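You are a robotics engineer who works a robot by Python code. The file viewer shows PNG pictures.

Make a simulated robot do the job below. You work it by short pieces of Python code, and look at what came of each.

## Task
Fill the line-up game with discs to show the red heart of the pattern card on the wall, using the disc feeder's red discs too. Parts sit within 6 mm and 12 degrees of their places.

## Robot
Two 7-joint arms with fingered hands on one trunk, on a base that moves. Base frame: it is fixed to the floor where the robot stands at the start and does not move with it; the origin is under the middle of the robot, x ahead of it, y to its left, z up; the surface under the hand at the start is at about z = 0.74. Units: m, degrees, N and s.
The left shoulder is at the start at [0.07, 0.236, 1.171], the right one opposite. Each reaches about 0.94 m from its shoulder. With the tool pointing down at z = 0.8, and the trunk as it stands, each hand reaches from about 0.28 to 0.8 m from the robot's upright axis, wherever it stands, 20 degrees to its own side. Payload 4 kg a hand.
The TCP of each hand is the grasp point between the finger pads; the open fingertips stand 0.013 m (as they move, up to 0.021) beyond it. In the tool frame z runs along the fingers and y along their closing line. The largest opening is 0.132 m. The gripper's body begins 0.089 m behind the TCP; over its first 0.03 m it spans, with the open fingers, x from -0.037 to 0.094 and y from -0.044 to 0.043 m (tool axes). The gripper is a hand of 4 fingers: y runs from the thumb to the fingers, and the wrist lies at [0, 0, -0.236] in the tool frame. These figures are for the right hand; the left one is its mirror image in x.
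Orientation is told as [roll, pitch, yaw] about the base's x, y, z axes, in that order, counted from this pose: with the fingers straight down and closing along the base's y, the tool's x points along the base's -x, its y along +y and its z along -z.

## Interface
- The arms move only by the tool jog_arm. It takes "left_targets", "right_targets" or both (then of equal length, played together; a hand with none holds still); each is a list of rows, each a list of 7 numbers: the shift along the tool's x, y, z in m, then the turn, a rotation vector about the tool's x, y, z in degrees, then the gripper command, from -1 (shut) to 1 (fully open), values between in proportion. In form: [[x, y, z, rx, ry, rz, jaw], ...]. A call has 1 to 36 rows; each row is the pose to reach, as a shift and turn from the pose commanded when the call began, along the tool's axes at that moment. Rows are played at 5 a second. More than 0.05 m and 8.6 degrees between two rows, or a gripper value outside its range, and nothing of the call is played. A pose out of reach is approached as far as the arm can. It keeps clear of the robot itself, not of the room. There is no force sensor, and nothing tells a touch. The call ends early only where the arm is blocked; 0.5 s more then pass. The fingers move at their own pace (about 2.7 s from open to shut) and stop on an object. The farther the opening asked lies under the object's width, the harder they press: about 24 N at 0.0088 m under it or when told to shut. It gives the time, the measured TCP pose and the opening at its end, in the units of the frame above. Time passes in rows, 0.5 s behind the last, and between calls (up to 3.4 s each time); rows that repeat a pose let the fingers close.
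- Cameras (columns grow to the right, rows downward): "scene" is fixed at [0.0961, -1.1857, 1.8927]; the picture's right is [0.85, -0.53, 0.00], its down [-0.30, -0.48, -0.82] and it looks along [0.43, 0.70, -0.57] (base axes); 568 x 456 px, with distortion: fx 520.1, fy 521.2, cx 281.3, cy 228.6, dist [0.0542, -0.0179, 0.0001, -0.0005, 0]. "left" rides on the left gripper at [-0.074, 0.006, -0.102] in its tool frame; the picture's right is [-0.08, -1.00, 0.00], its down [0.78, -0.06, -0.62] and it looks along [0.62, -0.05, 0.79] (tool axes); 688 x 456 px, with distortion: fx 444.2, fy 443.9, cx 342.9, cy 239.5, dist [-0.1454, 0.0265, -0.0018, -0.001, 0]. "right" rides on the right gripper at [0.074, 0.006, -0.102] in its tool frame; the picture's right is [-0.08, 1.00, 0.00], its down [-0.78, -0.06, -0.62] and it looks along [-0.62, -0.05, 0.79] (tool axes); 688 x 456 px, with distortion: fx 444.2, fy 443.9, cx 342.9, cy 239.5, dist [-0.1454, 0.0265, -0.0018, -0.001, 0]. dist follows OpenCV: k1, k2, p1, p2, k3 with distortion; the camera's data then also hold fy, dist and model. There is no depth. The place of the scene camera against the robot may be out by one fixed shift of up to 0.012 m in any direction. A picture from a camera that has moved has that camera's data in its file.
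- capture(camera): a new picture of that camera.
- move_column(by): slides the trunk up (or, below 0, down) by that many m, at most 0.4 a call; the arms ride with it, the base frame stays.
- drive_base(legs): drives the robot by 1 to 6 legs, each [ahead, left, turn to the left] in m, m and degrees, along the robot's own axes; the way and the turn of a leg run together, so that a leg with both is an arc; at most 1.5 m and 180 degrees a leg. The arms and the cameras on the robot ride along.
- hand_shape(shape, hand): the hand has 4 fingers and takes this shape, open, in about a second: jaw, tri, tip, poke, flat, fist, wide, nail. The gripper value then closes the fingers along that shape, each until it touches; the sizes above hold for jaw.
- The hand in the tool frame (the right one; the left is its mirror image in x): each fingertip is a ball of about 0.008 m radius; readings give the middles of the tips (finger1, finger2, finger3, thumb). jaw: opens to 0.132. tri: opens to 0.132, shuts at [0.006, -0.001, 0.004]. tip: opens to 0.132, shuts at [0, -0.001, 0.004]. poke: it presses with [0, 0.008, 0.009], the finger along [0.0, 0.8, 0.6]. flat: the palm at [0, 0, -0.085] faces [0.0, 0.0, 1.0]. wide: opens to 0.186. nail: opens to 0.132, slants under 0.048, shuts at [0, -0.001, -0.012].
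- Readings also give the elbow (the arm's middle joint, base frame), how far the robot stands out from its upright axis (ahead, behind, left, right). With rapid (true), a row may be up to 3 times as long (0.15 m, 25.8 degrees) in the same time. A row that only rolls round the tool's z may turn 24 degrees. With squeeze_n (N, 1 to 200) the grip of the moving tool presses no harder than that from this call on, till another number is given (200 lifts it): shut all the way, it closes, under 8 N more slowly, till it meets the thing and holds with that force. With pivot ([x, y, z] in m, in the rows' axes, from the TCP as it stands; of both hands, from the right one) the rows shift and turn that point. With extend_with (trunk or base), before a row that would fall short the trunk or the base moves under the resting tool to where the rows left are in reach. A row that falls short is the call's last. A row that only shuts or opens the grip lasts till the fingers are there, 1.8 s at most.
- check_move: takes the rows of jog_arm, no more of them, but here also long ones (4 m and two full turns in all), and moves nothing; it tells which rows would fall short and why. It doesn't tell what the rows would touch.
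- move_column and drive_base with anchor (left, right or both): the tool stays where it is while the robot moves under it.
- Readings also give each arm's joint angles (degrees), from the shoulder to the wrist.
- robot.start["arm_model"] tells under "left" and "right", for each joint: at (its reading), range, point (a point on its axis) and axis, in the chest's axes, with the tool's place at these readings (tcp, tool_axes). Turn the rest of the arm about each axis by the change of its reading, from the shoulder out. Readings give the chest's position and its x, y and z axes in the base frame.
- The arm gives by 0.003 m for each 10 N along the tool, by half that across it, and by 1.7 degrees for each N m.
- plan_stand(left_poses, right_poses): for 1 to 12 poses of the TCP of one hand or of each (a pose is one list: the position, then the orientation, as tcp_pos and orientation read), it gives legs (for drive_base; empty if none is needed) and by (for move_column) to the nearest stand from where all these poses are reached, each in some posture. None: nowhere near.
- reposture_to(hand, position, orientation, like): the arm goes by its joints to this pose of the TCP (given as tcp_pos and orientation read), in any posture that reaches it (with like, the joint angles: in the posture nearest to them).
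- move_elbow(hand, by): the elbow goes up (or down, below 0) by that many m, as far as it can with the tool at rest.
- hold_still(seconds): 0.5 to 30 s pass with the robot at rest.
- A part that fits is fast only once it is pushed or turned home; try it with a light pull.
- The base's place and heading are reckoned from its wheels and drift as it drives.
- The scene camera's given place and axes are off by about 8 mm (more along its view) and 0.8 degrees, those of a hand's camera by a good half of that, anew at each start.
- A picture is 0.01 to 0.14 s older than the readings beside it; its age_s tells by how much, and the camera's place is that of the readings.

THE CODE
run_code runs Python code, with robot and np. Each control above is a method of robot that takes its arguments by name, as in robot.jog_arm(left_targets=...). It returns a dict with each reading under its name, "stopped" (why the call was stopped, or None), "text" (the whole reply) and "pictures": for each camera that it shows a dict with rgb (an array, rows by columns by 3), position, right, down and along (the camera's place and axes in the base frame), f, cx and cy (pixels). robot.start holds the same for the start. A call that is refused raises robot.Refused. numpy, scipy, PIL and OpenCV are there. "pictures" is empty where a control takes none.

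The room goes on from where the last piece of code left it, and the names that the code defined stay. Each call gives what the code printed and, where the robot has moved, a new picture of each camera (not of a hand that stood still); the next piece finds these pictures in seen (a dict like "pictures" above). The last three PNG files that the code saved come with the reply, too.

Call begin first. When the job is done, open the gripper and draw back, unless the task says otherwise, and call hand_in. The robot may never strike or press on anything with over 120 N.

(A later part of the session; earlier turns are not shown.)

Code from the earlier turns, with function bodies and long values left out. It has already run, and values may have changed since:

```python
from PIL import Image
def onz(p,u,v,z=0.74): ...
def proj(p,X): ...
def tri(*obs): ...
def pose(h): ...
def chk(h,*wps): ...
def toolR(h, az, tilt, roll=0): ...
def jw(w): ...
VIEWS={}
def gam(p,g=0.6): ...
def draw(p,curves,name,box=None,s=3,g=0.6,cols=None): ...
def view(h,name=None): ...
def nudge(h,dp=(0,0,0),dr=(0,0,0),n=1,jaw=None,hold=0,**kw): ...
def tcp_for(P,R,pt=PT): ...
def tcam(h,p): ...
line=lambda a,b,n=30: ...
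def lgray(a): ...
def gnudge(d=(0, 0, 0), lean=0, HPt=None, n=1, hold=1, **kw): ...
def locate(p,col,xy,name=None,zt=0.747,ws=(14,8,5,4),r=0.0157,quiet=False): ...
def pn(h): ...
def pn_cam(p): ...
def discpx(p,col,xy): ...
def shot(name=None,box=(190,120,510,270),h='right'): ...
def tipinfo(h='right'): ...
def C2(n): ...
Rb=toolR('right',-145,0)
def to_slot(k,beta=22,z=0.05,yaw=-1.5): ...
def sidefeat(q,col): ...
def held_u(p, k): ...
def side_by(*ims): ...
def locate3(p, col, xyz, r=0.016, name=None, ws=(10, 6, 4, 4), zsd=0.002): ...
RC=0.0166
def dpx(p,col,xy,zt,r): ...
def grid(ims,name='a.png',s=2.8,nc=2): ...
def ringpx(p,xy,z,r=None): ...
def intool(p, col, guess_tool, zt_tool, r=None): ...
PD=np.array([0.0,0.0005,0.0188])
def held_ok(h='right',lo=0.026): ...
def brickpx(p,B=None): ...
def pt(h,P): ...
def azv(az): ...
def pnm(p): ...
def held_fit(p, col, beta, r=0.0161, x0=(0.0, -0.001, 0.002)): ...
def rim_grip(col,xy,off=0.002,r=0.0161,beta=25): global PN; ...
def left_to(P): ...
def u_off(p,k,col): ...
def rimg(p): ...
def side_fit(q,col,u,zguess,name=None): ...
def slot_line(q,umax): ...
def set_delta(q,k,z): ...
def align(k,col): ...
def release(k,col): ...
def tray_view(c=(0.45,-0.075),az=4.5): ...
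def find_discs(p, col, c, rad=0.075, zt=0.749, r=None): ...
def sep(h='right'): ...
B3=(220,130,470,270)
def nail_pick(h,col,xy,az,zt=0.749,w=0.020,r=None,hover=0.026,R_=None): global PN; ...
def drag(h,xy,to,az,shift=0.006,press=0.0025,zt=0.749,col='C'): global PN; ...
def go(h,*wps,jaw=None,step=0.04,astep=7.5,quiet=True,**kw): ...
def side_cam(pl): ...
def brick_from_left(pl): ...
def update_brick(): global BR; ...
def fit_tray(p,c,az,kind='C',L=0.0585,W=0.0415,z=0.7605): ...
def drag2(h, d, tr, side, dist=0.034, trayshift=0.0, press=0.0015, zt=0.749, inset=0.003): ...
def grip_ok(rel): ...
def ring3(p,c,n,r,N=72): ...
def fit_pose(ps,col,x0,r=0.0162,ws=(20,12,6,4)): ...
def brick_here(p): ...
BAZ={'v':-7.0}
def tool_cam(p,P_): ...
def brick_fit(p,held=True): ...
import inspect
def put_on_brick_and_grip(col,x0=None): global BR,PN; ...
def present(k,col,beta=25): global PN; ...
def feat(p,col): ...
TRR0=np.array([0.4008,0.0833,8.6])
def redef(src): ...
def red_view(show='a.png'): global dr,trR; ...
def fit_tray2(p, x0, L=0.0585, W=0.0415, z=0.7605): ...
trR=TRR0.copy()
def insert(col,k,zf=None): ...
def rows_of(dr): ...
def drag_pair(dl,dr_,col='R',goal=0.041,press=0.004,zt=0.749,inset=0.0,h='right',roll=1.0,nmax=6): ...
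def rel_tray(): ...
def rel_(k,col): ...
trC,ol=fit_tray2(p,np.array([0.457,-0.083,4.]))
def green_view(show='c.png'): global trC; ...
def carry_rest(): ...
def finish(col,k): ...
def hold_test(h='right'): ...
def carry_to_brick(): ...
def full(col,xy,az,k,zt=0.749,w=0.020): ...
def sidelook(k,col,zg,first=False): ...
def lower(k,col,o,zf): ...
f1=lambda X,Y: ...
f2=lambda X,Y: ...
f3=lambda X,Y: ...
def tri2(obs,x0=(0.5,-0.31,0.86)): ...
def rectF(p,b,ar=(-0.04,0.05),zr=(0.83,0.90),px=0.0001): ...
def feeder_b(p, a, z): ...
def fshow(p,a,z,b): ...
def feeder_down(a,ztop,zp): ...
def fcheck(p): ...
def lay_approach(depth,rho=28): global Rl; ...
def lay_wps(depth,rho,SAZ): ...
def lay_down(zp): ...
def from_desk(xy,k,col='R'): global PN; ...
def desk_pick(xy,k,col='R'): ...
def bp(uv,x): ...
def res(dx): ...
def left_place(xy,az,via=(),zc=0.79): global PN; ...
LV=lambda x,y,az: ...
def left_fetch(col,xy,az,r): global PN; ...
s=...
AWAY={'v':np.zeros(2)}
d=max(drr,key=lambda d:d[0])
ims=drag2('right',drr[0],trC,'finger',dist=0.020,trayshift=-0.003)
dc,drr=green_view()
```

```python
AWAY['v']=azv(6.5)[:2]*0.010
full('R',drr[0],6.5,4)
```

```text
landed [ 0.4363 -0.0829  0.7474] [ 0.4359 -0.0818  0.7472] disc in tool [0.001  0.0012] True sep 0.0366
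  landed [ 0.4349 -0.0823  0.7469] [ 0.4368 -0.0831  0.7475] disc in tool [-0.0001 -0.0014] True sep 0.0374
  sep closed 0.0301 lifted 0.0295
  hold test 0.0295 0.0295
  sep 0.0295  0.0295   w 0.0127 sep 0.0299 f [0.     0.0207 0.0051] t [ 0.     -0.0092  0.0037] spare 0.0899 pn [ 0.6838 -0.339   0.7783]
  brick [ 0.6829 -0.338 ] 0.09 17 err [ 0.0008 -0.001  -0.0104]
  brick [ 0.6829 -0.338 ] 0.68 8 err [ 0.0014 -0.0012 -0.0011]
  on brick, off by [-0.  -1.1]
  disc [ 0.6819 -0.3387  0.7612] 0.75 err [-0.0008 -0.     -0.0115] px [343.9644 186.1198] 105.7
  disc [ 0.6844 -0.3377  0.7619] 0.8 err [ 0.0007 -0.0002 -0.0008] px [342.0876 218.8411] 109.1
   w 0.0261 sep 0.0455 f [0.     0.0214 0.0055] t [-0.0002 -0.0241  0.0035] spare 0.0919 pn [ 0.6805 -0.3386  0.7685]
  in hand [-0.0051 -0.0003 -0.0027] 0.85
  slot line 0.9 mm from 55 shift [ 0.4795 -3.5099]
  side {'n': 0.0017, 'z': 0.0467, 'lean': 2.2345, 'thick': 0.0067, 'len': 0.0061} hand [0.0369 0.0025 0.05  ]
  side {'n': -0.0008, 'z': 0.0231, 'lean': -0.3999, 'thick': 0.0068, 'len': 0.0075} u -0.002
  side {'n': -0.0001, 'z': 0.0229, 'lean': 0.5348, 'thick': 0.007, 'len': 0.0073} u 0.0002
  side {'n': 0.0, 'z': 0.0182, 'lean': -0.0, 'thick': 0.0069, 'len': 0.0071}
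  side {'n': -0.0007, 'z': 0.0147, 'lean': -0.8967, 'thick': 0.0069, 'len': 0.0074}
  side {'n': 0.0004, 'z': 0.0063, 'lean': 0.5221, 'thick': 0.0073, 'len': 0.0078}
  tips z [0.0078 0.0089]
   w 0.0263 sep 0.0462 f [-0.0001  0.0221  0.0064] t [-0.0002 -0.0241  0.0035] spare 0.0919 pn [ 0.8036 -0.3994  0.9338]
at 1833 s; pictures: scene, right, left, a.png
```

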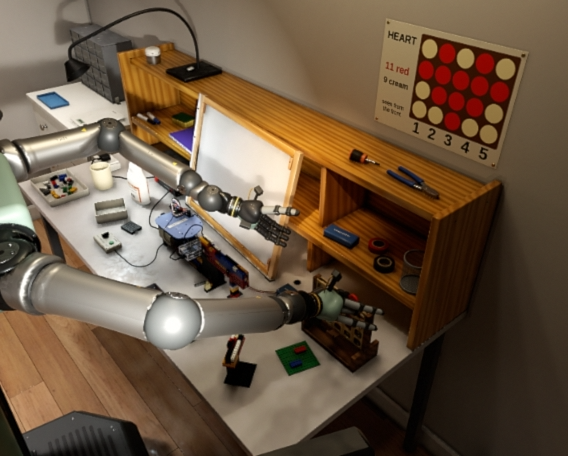

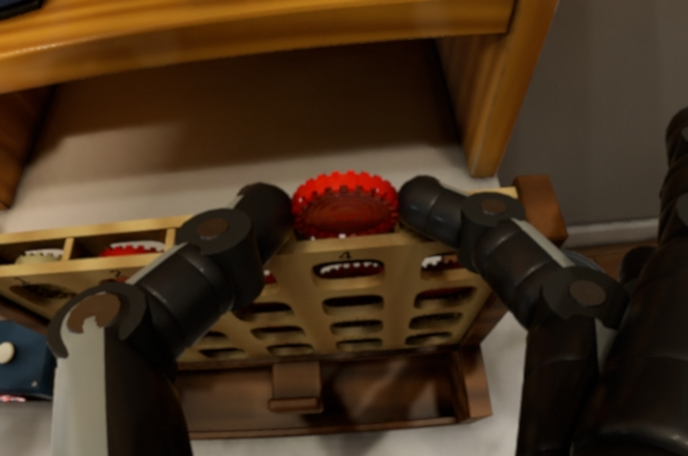

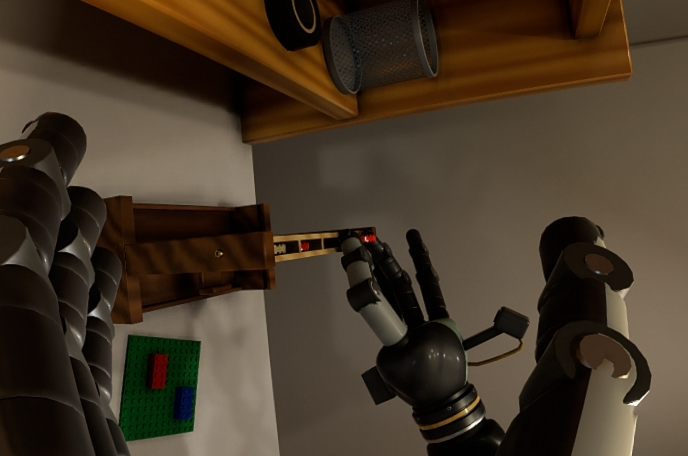

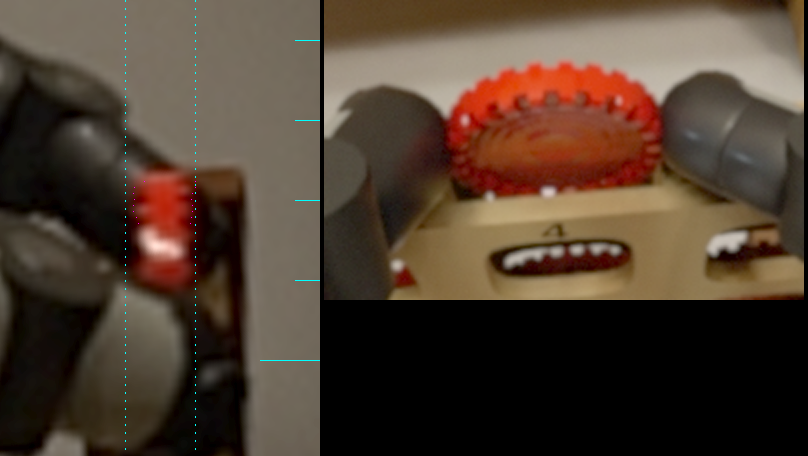

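```python
rel_(4,'R')
def grey_view():
    p=red_view('c.png'); dc=find_discs(p,'C',trR[:2],rad=0.05); dc=sorted(dc,key=lambda d:-d[0])
    u=azv(trR[2]+90)[:2]; n=azv(trR[2])[:2]; print('  cream',dc,[np.array([(d-trR[:2])@n,(d-trR[:2])@u]) for d in dc],'tray shift',trR-TRR0)
    draw(p,[ringpx(p,d,0.749,RC) for d in dc],'c.png',(120,0,580,260),2); return dc
dc=grey_view()
```

```text
colour left between the fingers 0.17
  placed {1: ['C', 'C', 'R', 'C'], 2: ['C', 'R', 'R', 'R'], 3: ['R', 'R', 'R'], 4: ['C', 'R', 'R', 'R'], 5: ['C', 'C', 'R']}
  brick shift [ 4.9 -4.1] turn -3.2
  tray [0.3996 0.0731 8.6058] discs []
  cream [array([0.4154, 0.075 ]), array([0.3808, 0.06  ])] [array([ 0.016 , -0.0005]), array([-0.0205, -0.0102])] tray shift [-0.0012 -0.0102  0.0058]
at 1846 s; pictures: scene, right, left, b.png, c.png
```

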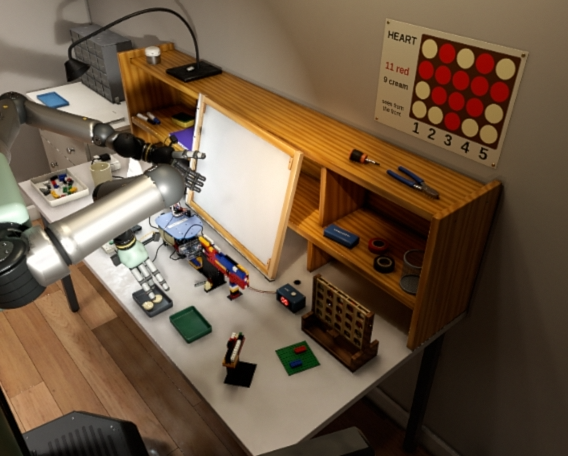

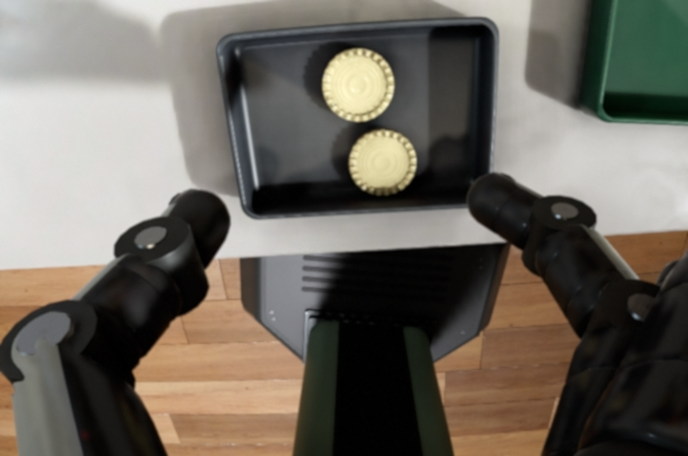

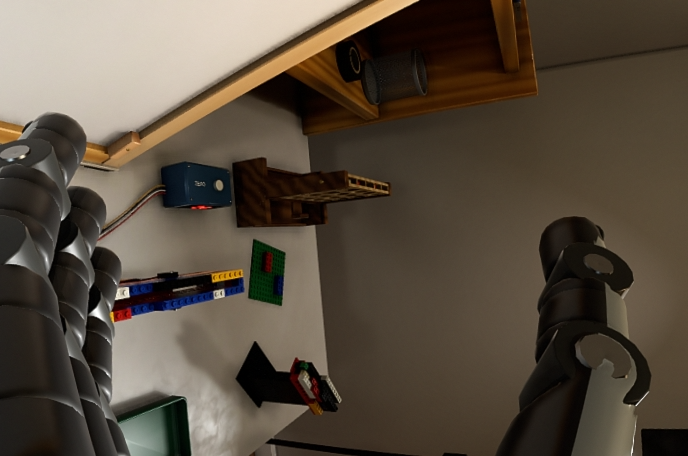

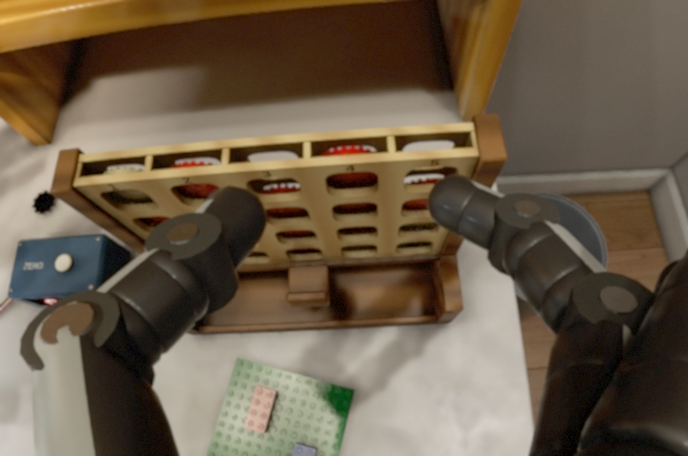

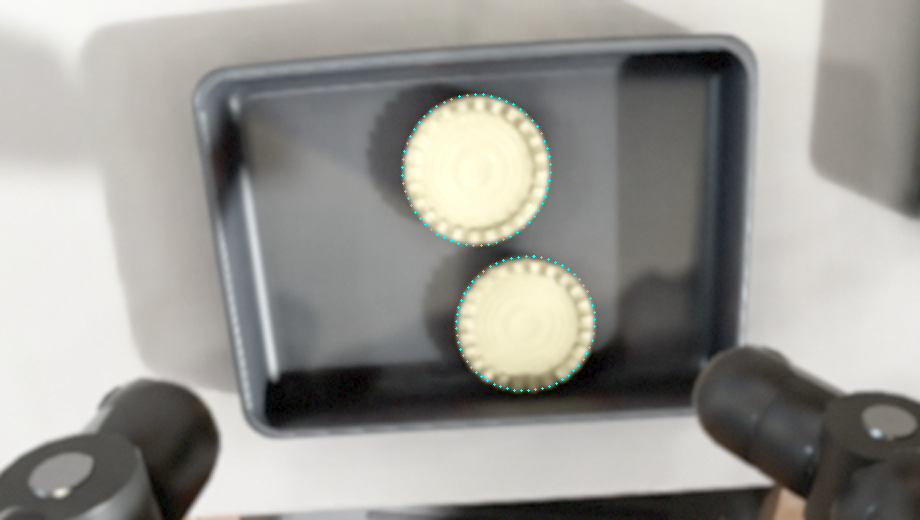

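```python
full('C',dc[0],8.6,3)
```

```text
landed [0.4145 0.076  0.7473] [0.4168 0.0765 0.7487] disc in tool [-0.0009 -0.0011] True sep 0.0374
  sep closed 0.0313 lifted 0.0302
  hold test 0.0302 0.0313
  sep 0.0313  0.0313   w 0.0084 sep 0.0313 f [-0.0007  0.0133  0.0066] t [ 0.0003 -0.018   0.0039] spare 0.0963 pn [ 0.6875 -0.3377  0.7792]
  brick [ 0.6836 -0.3371] 0.25 27 err [-0.0047  0.0024 -0.0108]
  brick [ 0.6829 -0.3448] 0.52 14 err [ 0.0003 -0.0073 -0.0007]
  brick [ 0.6829 -0.3448] nan 0 err [-0.001  -0.0008 -0.0002]
Traceback (most recent call last):
  File "code188", line 1, in <module>
    full('C',dc[0],8.6,3)
    ~~~~^^^^^^^^^^^^^^^^^
  File "code136", line 18, in full
    carry_to_brick(); finish(col,k)
                      ~~~~~~^^^^^^^
  File "code132", line 7, in finish
    im2,rel=put_on_brick_and_grip(col)
            ~~~~~~~~~~~~~~~~~~~~~^^^^^
AssertionError: (1.2976694338897459, array([-0.0243, -0.0172, -0.004 ]))
at 1881 s; pictures: scene, right
```

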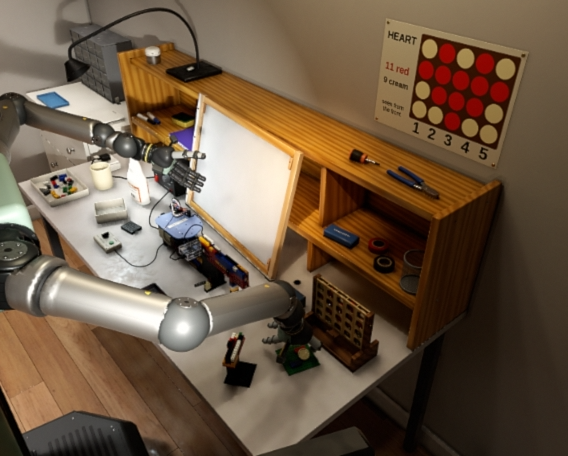

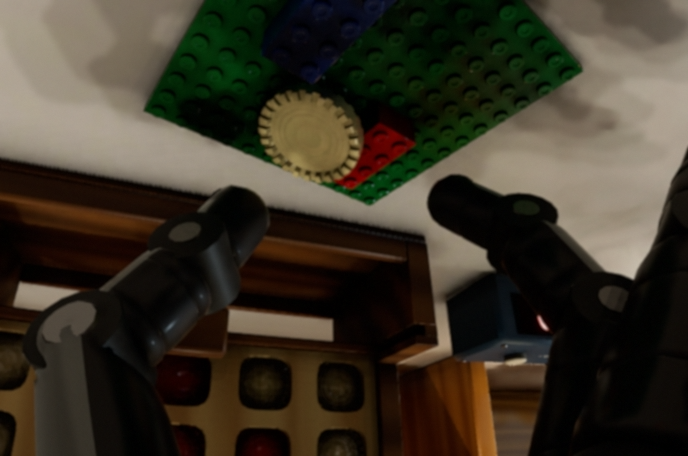

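```python
redef(inspect.getsource(put_on_brick_and_grip).replace("(x is None or col=='C') and","x is None and"))
BR=np.array([0.6836,-0.3375,0.7535]); PN=np.array([0.0,-0.001,0.0045])
pa=view('right','t1')
Rx=toolR('right',-120,-10); Ry=toolR('right',-95,-15)
wps=[(pose('right')[0]+[0,0,0.015],None),(tcp_for([0.680,-0.352,0.785],Rx,PN),Rx)]; t=chk('right',*wps); assert t.startswith('every'),t
go('right',*wps,step=0.015); pb=view('right','t2')
wps=[(tcp_for([0.682,-0.356,0.782],Ry,PN),Ry)]; t=chk('right',*wps); print(t); assert t.startswith('every'),t
go('right',*wps,step=0.015); pc=view('right','t3')
x0=onz(pa,310,137,0.757); print(x0)
c,n,e=fit_pose([pa,pb,pc],'C',[*x0,0,-0.35]); print(c,n,e,np.degrees(np.arccos(n[2])),np.degrees(np.arctan2(n[1],n[0])))
grid([draw(p,[ring3(p,c,n,0.0162)[0]],None,(200,50,490,260),2) for p in (pa,pb,pc)],s=1.2)
```

```text
every row is in reach
right fingertips at the last pose, as now bent (base frame): [[0.581, -0.371, 0.789], [0.651, -0.351, 0.782], [0.583, -0.327, 0.802], [0.713, -0.357, 0.783]]
[ 0.6785 -0.3609  0.757 ]
[ 0.6835 -0.3608  0.7542] [-0.0047 -0.4924  0.8703] 0.8086900835741995 29.50252422764318 -90.54120593217617
at 1884 s; pictures: scene, right, a.png
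```

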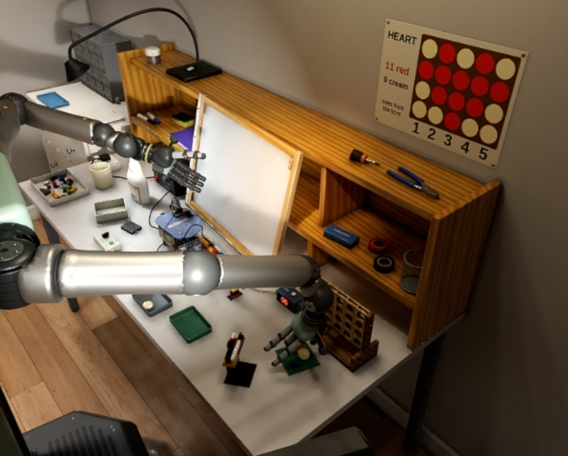

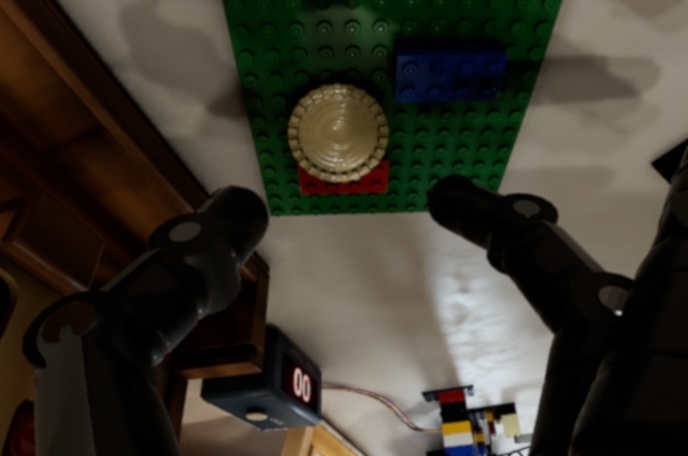

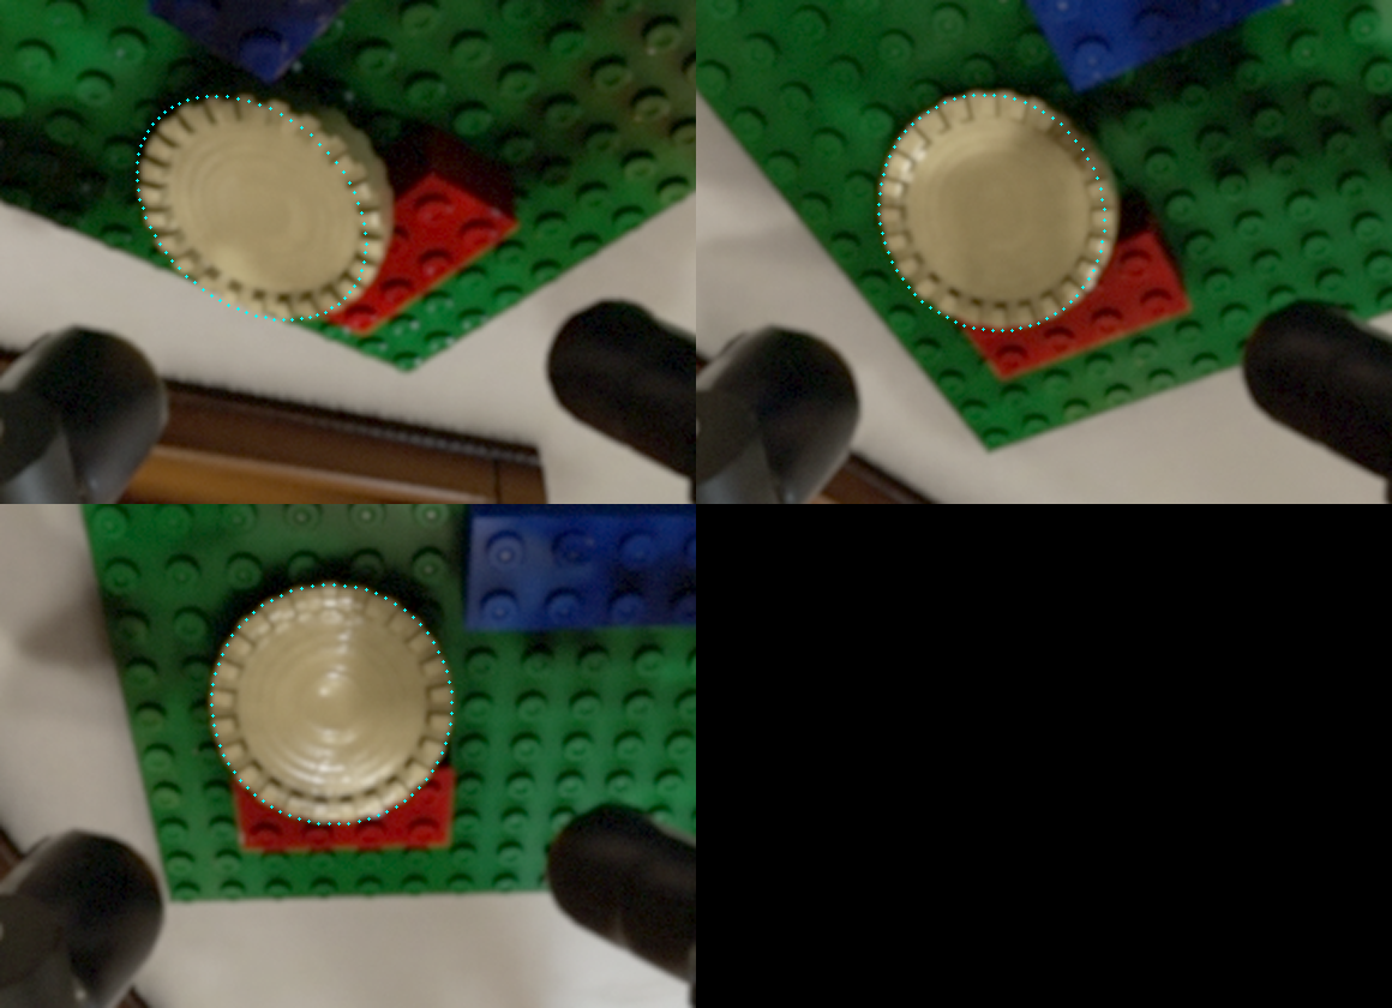

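```python
cv=lambda X,Y:(200+(X+.5)/2.4-.5,50+(Y+.5)/2.4-.5)
print('brick far corners',onz(pc,*cv(240,848-504),0.753),onz(pc,*cv(452,846-504),0.753))
print('tri corner',tri((pa,*cv(515,222)),(pb,*cv(1190-696,305)),(pc,*cv(452,846-504))),tri((pb,*cv(1003-696,380)),(pc,*cv(240,848-504))))
print('blue corner',tri((pa,*cv(268,80)),(pb,*cv(1075-696,90)),(pc,*cv(466,630-504))))
print('disc centre',tri((pa,*cv(257,212)),(pb,*cv(1000-696,212)),(pc,*cv(331,700-504))))
pm=VIEWS['m5']
Image.fromarray(np.vstack([np.hstack([gam(pa,0.45),gam(pb,0.45)]),np.hstack([gam(pc,0.45),gam(pm,0.45)])])).save('a.png')
```

```text
brick far corners [ 0.7022 -0.3347  0.753 ] [ 0.6695 -0.3293  0.753 ]
tri corner (array([ 0.6693, -0.3289,  0.7523]), [0.0002, 0.0005, 0.0003]) (array([ 0.7036, -0.3296,  0.7481]), [0.0, 0.0])
blue corner (array([ 0.6643, -0.3683,  0.7513]), [0.0004, 0.0004, 0.0001])
disc centre (array([ 0.6832, -0.3597,  0.7524]), [0.0008, 0.0008, 0.0008])
at 1884 s; pictures: a.png
```

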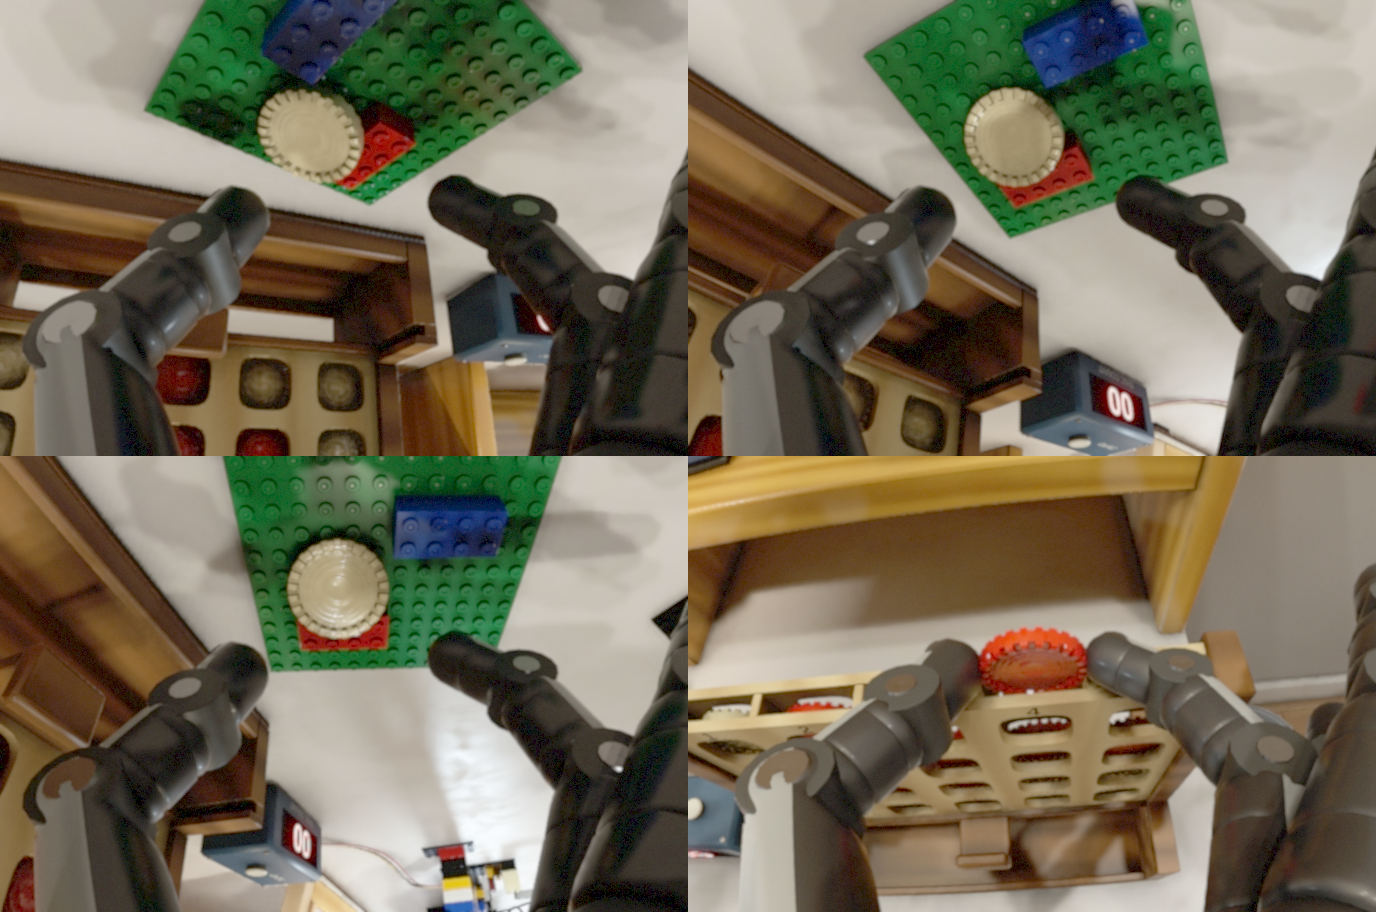

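```python
print('handle top-left',tri((pa,222,357),(pc,75,283),(pm,269,406)),'bottom-left',tri((pa,228,312),(pc,106,242)))
print('base front edge',onz(pc,85,35,0.755),onz(pc,255,245,0.755), tri((pa,425,240),(pb,1037-688,291),(pc,268,265)))
for r_ in (0.0160,0.0164,0.0167):
    c,n,e=fit_pose([pa,pb,pc],'C',[0.6833,-0.360,0.754,-0.05,-0.38],r=r_,ws=(8,5,4)); print(r_,c,n,round(e,2),np.degrees(np.arccos(n[2])),np.degrees(np.arctan2(n[1],n[0])))
for az,tl in ((-99,-20),(-115,-20),(-125,-20)):
    R_=toolR('right',az,tl); print(az,chk('right',(tcp_for([0.683,-0.361,0.754],R_,np.array([0,-0.0015,0.0138])),R_)))
```

```text
handle top-left (array([ 0.7601, -0.3581,  0.8035]), [0.0017, 0.0038, 0.0027]) bottom-left (array([ 0.7591, -0.357 ,  0.7856]), [0.001, 0.001])
base front edge [ 0.7445 -0.4094  0.755 ] [ 0.728  -0.3087  0.755 ] (array([ 0.7352, -0.2676,  0.7402]), [0.0024, 0.0005, 0.0022])
0.016 [ 0.6833 -0.3608  0.7538] [-0.074  -0.497   0.8646] 1.02 30.161534477107224 -98.46706045890522
0.0164 [ 0.6834 -0.3598  0.7531] [-0.1048 -0.4531  0.8853] 0.97 27.711079122167916 -103.02042242486743
0.0167 [ 0.6835 -0.3593  0.7528] [-0.0954 -0.4362  0.8948] 0.7 26.517921554501726 -102.34040910307601
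-99 every row is in reach
right fingertips at the last pose, as now bent (base frame): [[0.579, -0.374, 0.767], [0.651, -0.359, 0.762], [0.585, -0.331, 0.784], [0.713, -0.369, 0.764]]
-115 every row is in reach
right fingertips at the last pose, as now bent (base frame): [[0.58, -0.345, 0.767], [0.653, -0.35, 0.762], [0.597, -0.305, 0.784], [0.709, -0.377, 0.764]]
-125 every row is in reach
right fingertips at the last pose, as now bent (base frame): [[0.584, -0.327, 0.767], [0.655, -0.345, 0.762], [0.608, -0.291, 0.784], [0.706, -0.381, 0.764]]
at 1884 s; pictures: scene
```

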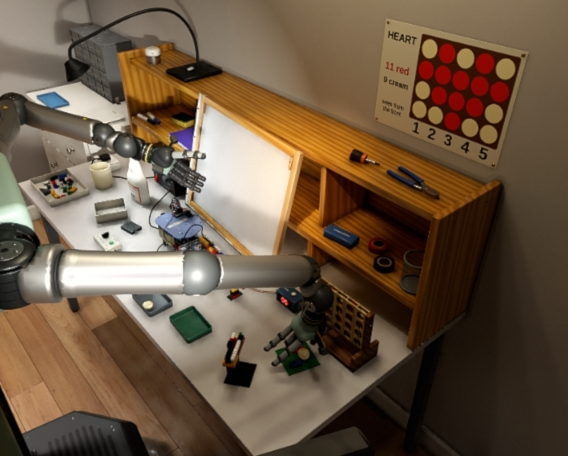

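```python
Rt=toolR('right',-100,-22); nn=-Rt[:,2]; cD=np.array([0.6834,-0.3600,0.7537]); PN=np.array([0.0,-0.0015,0.0138])
nudge('right',jaw=jw(0.02),hold=4,squeeze_n=3)
go('right',(tcp_for(cD+nn*0.012,Rt,PN),Rt,0.008)); p=view('right')
nudge('right',cD+nn*0.004-pn_cam(p),n=2,hold=1); p=view('right'); d=cD-pn_cam(p); print(Rt.T@d)
c,ok,rg=intool(p,'C',[0,-0.001],0.0138+(Rt.T@d)[2],RC); print(c,ok); ims=[draw(p,[rg,proj(tcam('right',p),[[0,y,0.0118] for y in np.linspace(-0.02,0.02,21)])],None,B3,2,cols=[(0,255,255),(255,0,255)])]
nudge('right',Rt@np.array([0.7*c[0],0.7*(c[1]+0.0015),(Rt.T@d)[2]]),n=2,hold=1)
nudge('right',-nn*0.0035,n=2,hold=2); p=view('right','np')
c,ok,rg=intool(p,'C',[0,-0.001],0.0118,RC); print('landed',Rt.T@(pn_cam(p)-cD),'disc in tool',c,ok,sep('right'))
ims.append(draw(p,[rg,proj(tcam('right',p),[[0,y,0.0118] for y in np.linspace(-0.02,0.02,21)])],None,B3,2,cols=[(0,255,255),(255,0,255)])); grid(ims,s=1.4)
```

```text
[-0.0018 -0.0011  0.0028]
[-0.0033 -0.0016] True
landed [-0.0006 -0.0001  0.0021] disc in tool [-0.0021 -0.0052] True 0.0381
at 1891 s; pictures: scene, right, a.png
```

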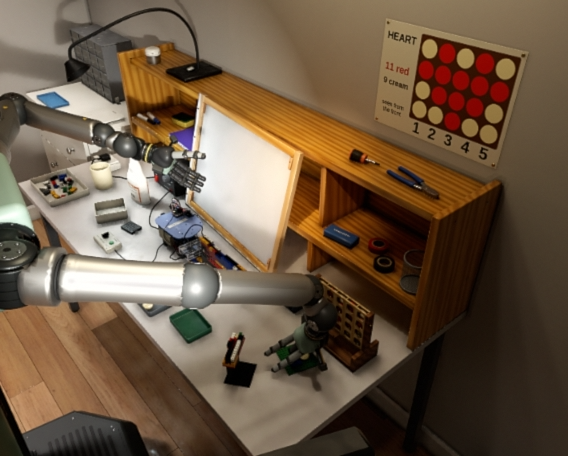

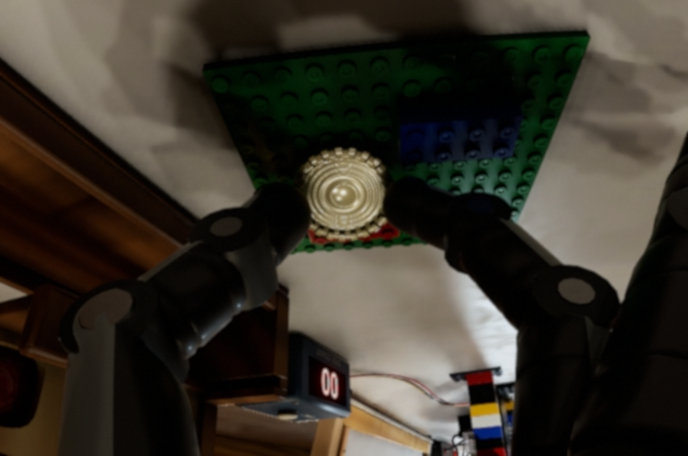

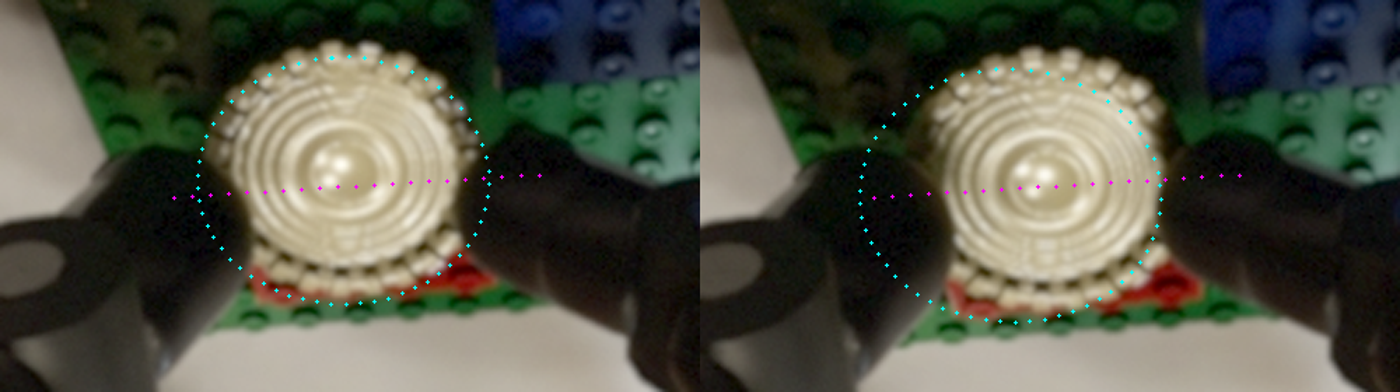

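```python
nudge('right',-nn*0.0008,hold=1)
nudge('right',jaw=-1.0,hold=3,squeeze_n=3); nudge('right',hold=2); s0=sep('right'); print(s0); ims=[shot(box=B3)]
for it in range(3):
    if s0<0.0335: break
    nudge('right',nn*0.0007,hold=3,squeeze_n=4+it); s0=sep('right'); print('stalled',s0)
nudge('right',nn*0.009,n=5,hold=0,squeeze_n=3); nudge('right',[0,0,0.008],n=3,hold=3); tipinfo(); ims.append(shot(box=B3)); grid(ims,s=2.8)
```

```text
0.0331
   w 0.0185 sep 0.0331 f [0.0001 0.0145 0.004 ] t [ 0.0004 -0.0186  0.0021] spare 0.0919 pn [ 0.6832 -0.3607  0.7681]
at 1896 s; pictures: scene, right, a.png
```

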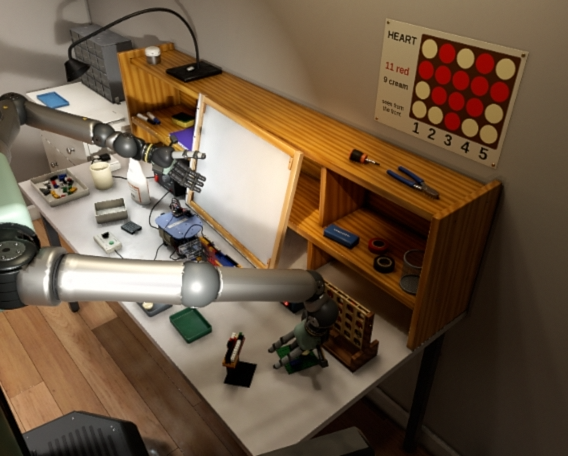

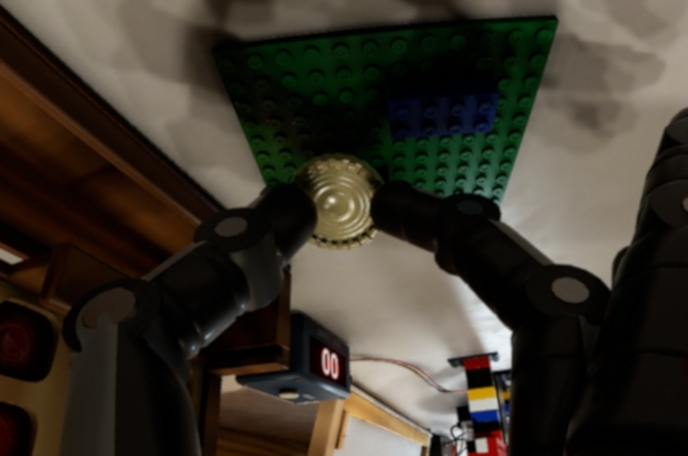

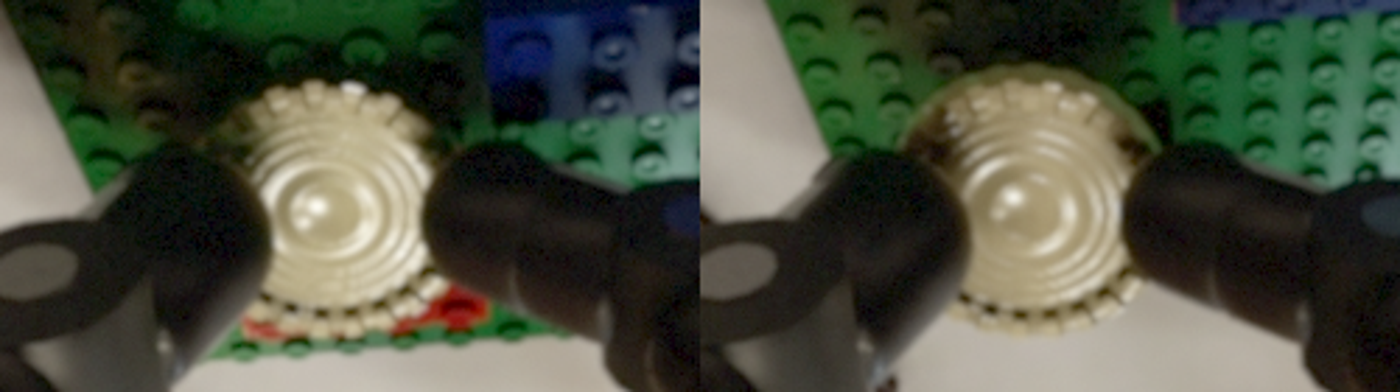

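```python
BR=np.array([0.6843,-0.3395,0.7535]); print(BAZ); 
wps=[(tcp_for([0.682,-0.355,0.778],toolR('right',-110,-15),PD),toolR('right',-110,-15)),(tcp_for(BR+[0,0,0.022],Rb,PD),Rb,0.01)]; t=chk('right',*wps); assert t.startswith('every'),t
go('right',*wps,step=0.01,astep=4); tipinfo(); assert held_ok()
BAZ['v']=-9 if abs(BAZ['v'])<45 else BAZ['v']
p=view('right','pb0'); x2,e,m,ol=brick_fit(p); c,ok,rg=intool(p,'C',[-0.002,-0.002],0.0112,RC); print(x2,e,m,c,ok); draw(p,[ol,rg],'a.png',(200,80,490,290),4)
```

```text
{'v': -7.0}
   w 0.0184 sep 0.0331 f [0.0001 0.0145 0.004 ] t [ 0.0004 -0.0186  0.0021] spare 0.0919 pn [ 0.6863 -0.3399  0.7809]
  disc C [-0.004   0.0042] res 0.4 n 21 colour 0.15 False
[ 0.6857 -0.3345] 0.29597701479268473 20 [-0.004  -0.0042] False
at 1899 s; pictures: scene, right, a.png
```

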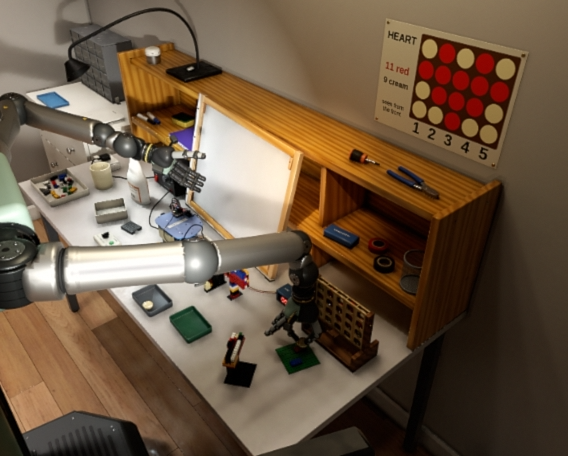

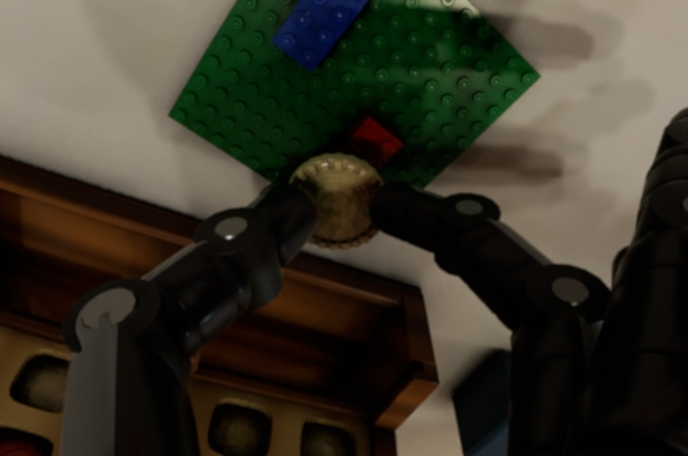

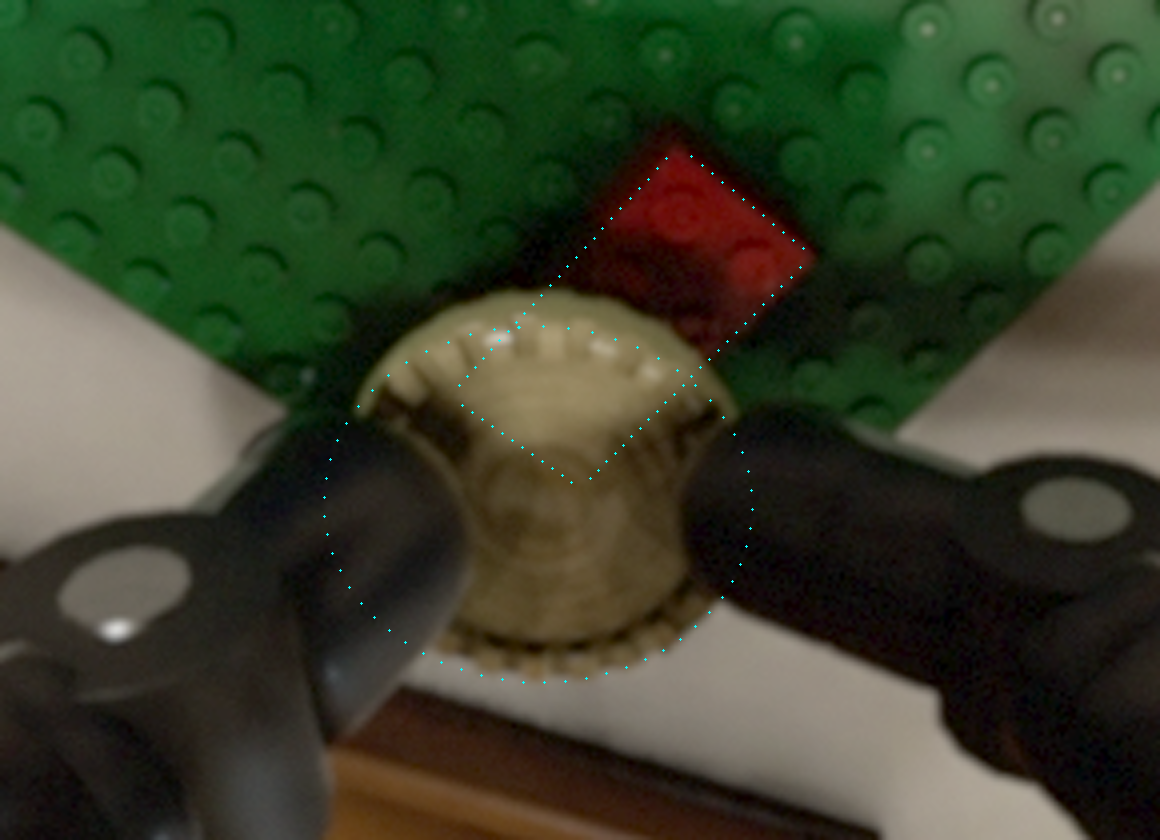

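```python
ims,rel=put_on_brick_and_grip('C',x0=x2+0.0042*azv(-145)[:2]); BR=np.r_[x2,BR[2]]; print(grip_ok(rel)); grid(ims,s=1.2)
```

```text
brick [ 0.6822 -0.337 ] 0.28 20 err [-0.0036  0.0033 -0.0115]
  brick [ 0.6822 -0.337 ] nan 0 err [ 0.0014  0.0007 -0.0005]
  on brick, off by [ 4.9 -0.4]
  disc [ 0.6864 -0.3401  0.7614] 0.87 err [-0.0008  0.     -0.0128] px [343.955  182.2721] 106.6
  disc [ 0.6864 -0.3363  0.7615] 0.75 err [ 0.0015  0.001  -0.0004] px [344.1885 222.1422] 109.6
  disc [ 0.688  -0.3376  0.76  ] 0.81 err [ 0.0009  0.0004 -0.0004] px [343.3187 220.5633] 110.3
   w 0.0287 sep 0.0467 f [-0.0001  0.021   0.0056] t [ 0.0005 -0.0257  0.0034] spare 0.0918 pn [ 0.6854 -0.3368  0.7674]
  in hand [-0.005   0.0002 -0.0016] 0.63
True
at 1913 s; pictures: scene, right, a.png
```

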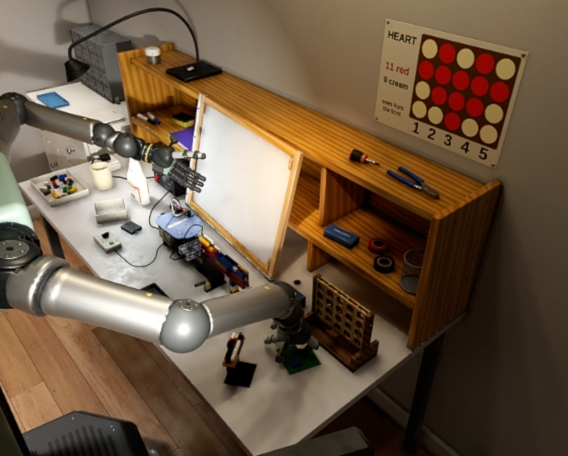

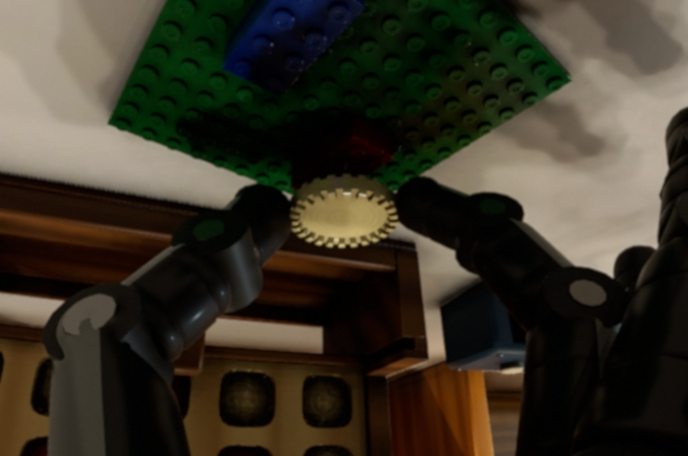

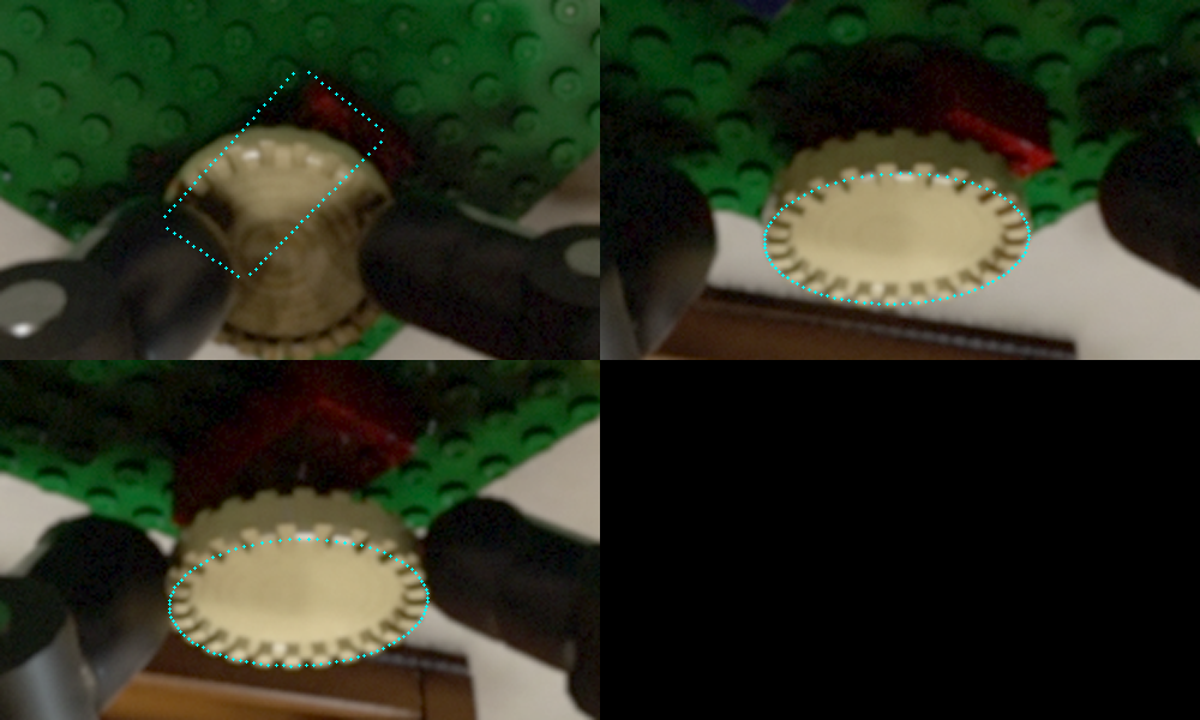

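```python
insert('C',3)
```

```text
slot line 1.02 mm from 47 shift [ 0.2513 -2.185 ]
  side {'n': -0.0002, 'z': 0.0469, 'lean': -0.1079, 'thick': 0.0058, 'len': 0.0108} hand [0.0003 0.     0.0487]
  side {'n': 0.0002, 'z': 0.0237, 'lean': -1.637, 'thick': 0.0051, 'len': 0.0124} u 0.0
  side {'n': 0.0002, 'z': 0.0167, 'lean': 0.3839, 'thick': 0.0055, 'len': 0.013}
  side {'n': 0.0007, 'z': 0.0146, 'lean': -1.2513, 'thick': 0.0055, 'len': 0.0133}
  side {'n': 0.0001, 'z': 0.0078, 'lean': 0.2961, 'thick': 0.0055, 'len': 0.0135}
  tips z [0.0097 0.0112]
   w 0.0286 sep 0.0467 f [-0.0001  0.021   0.0056] t [ 0.0005 -0.0257  0.0034] spare 0.0927 pn [ 0.798  -0.3623  0.9354]
at 1929 s; pictures: scene, right, left, a.png
```

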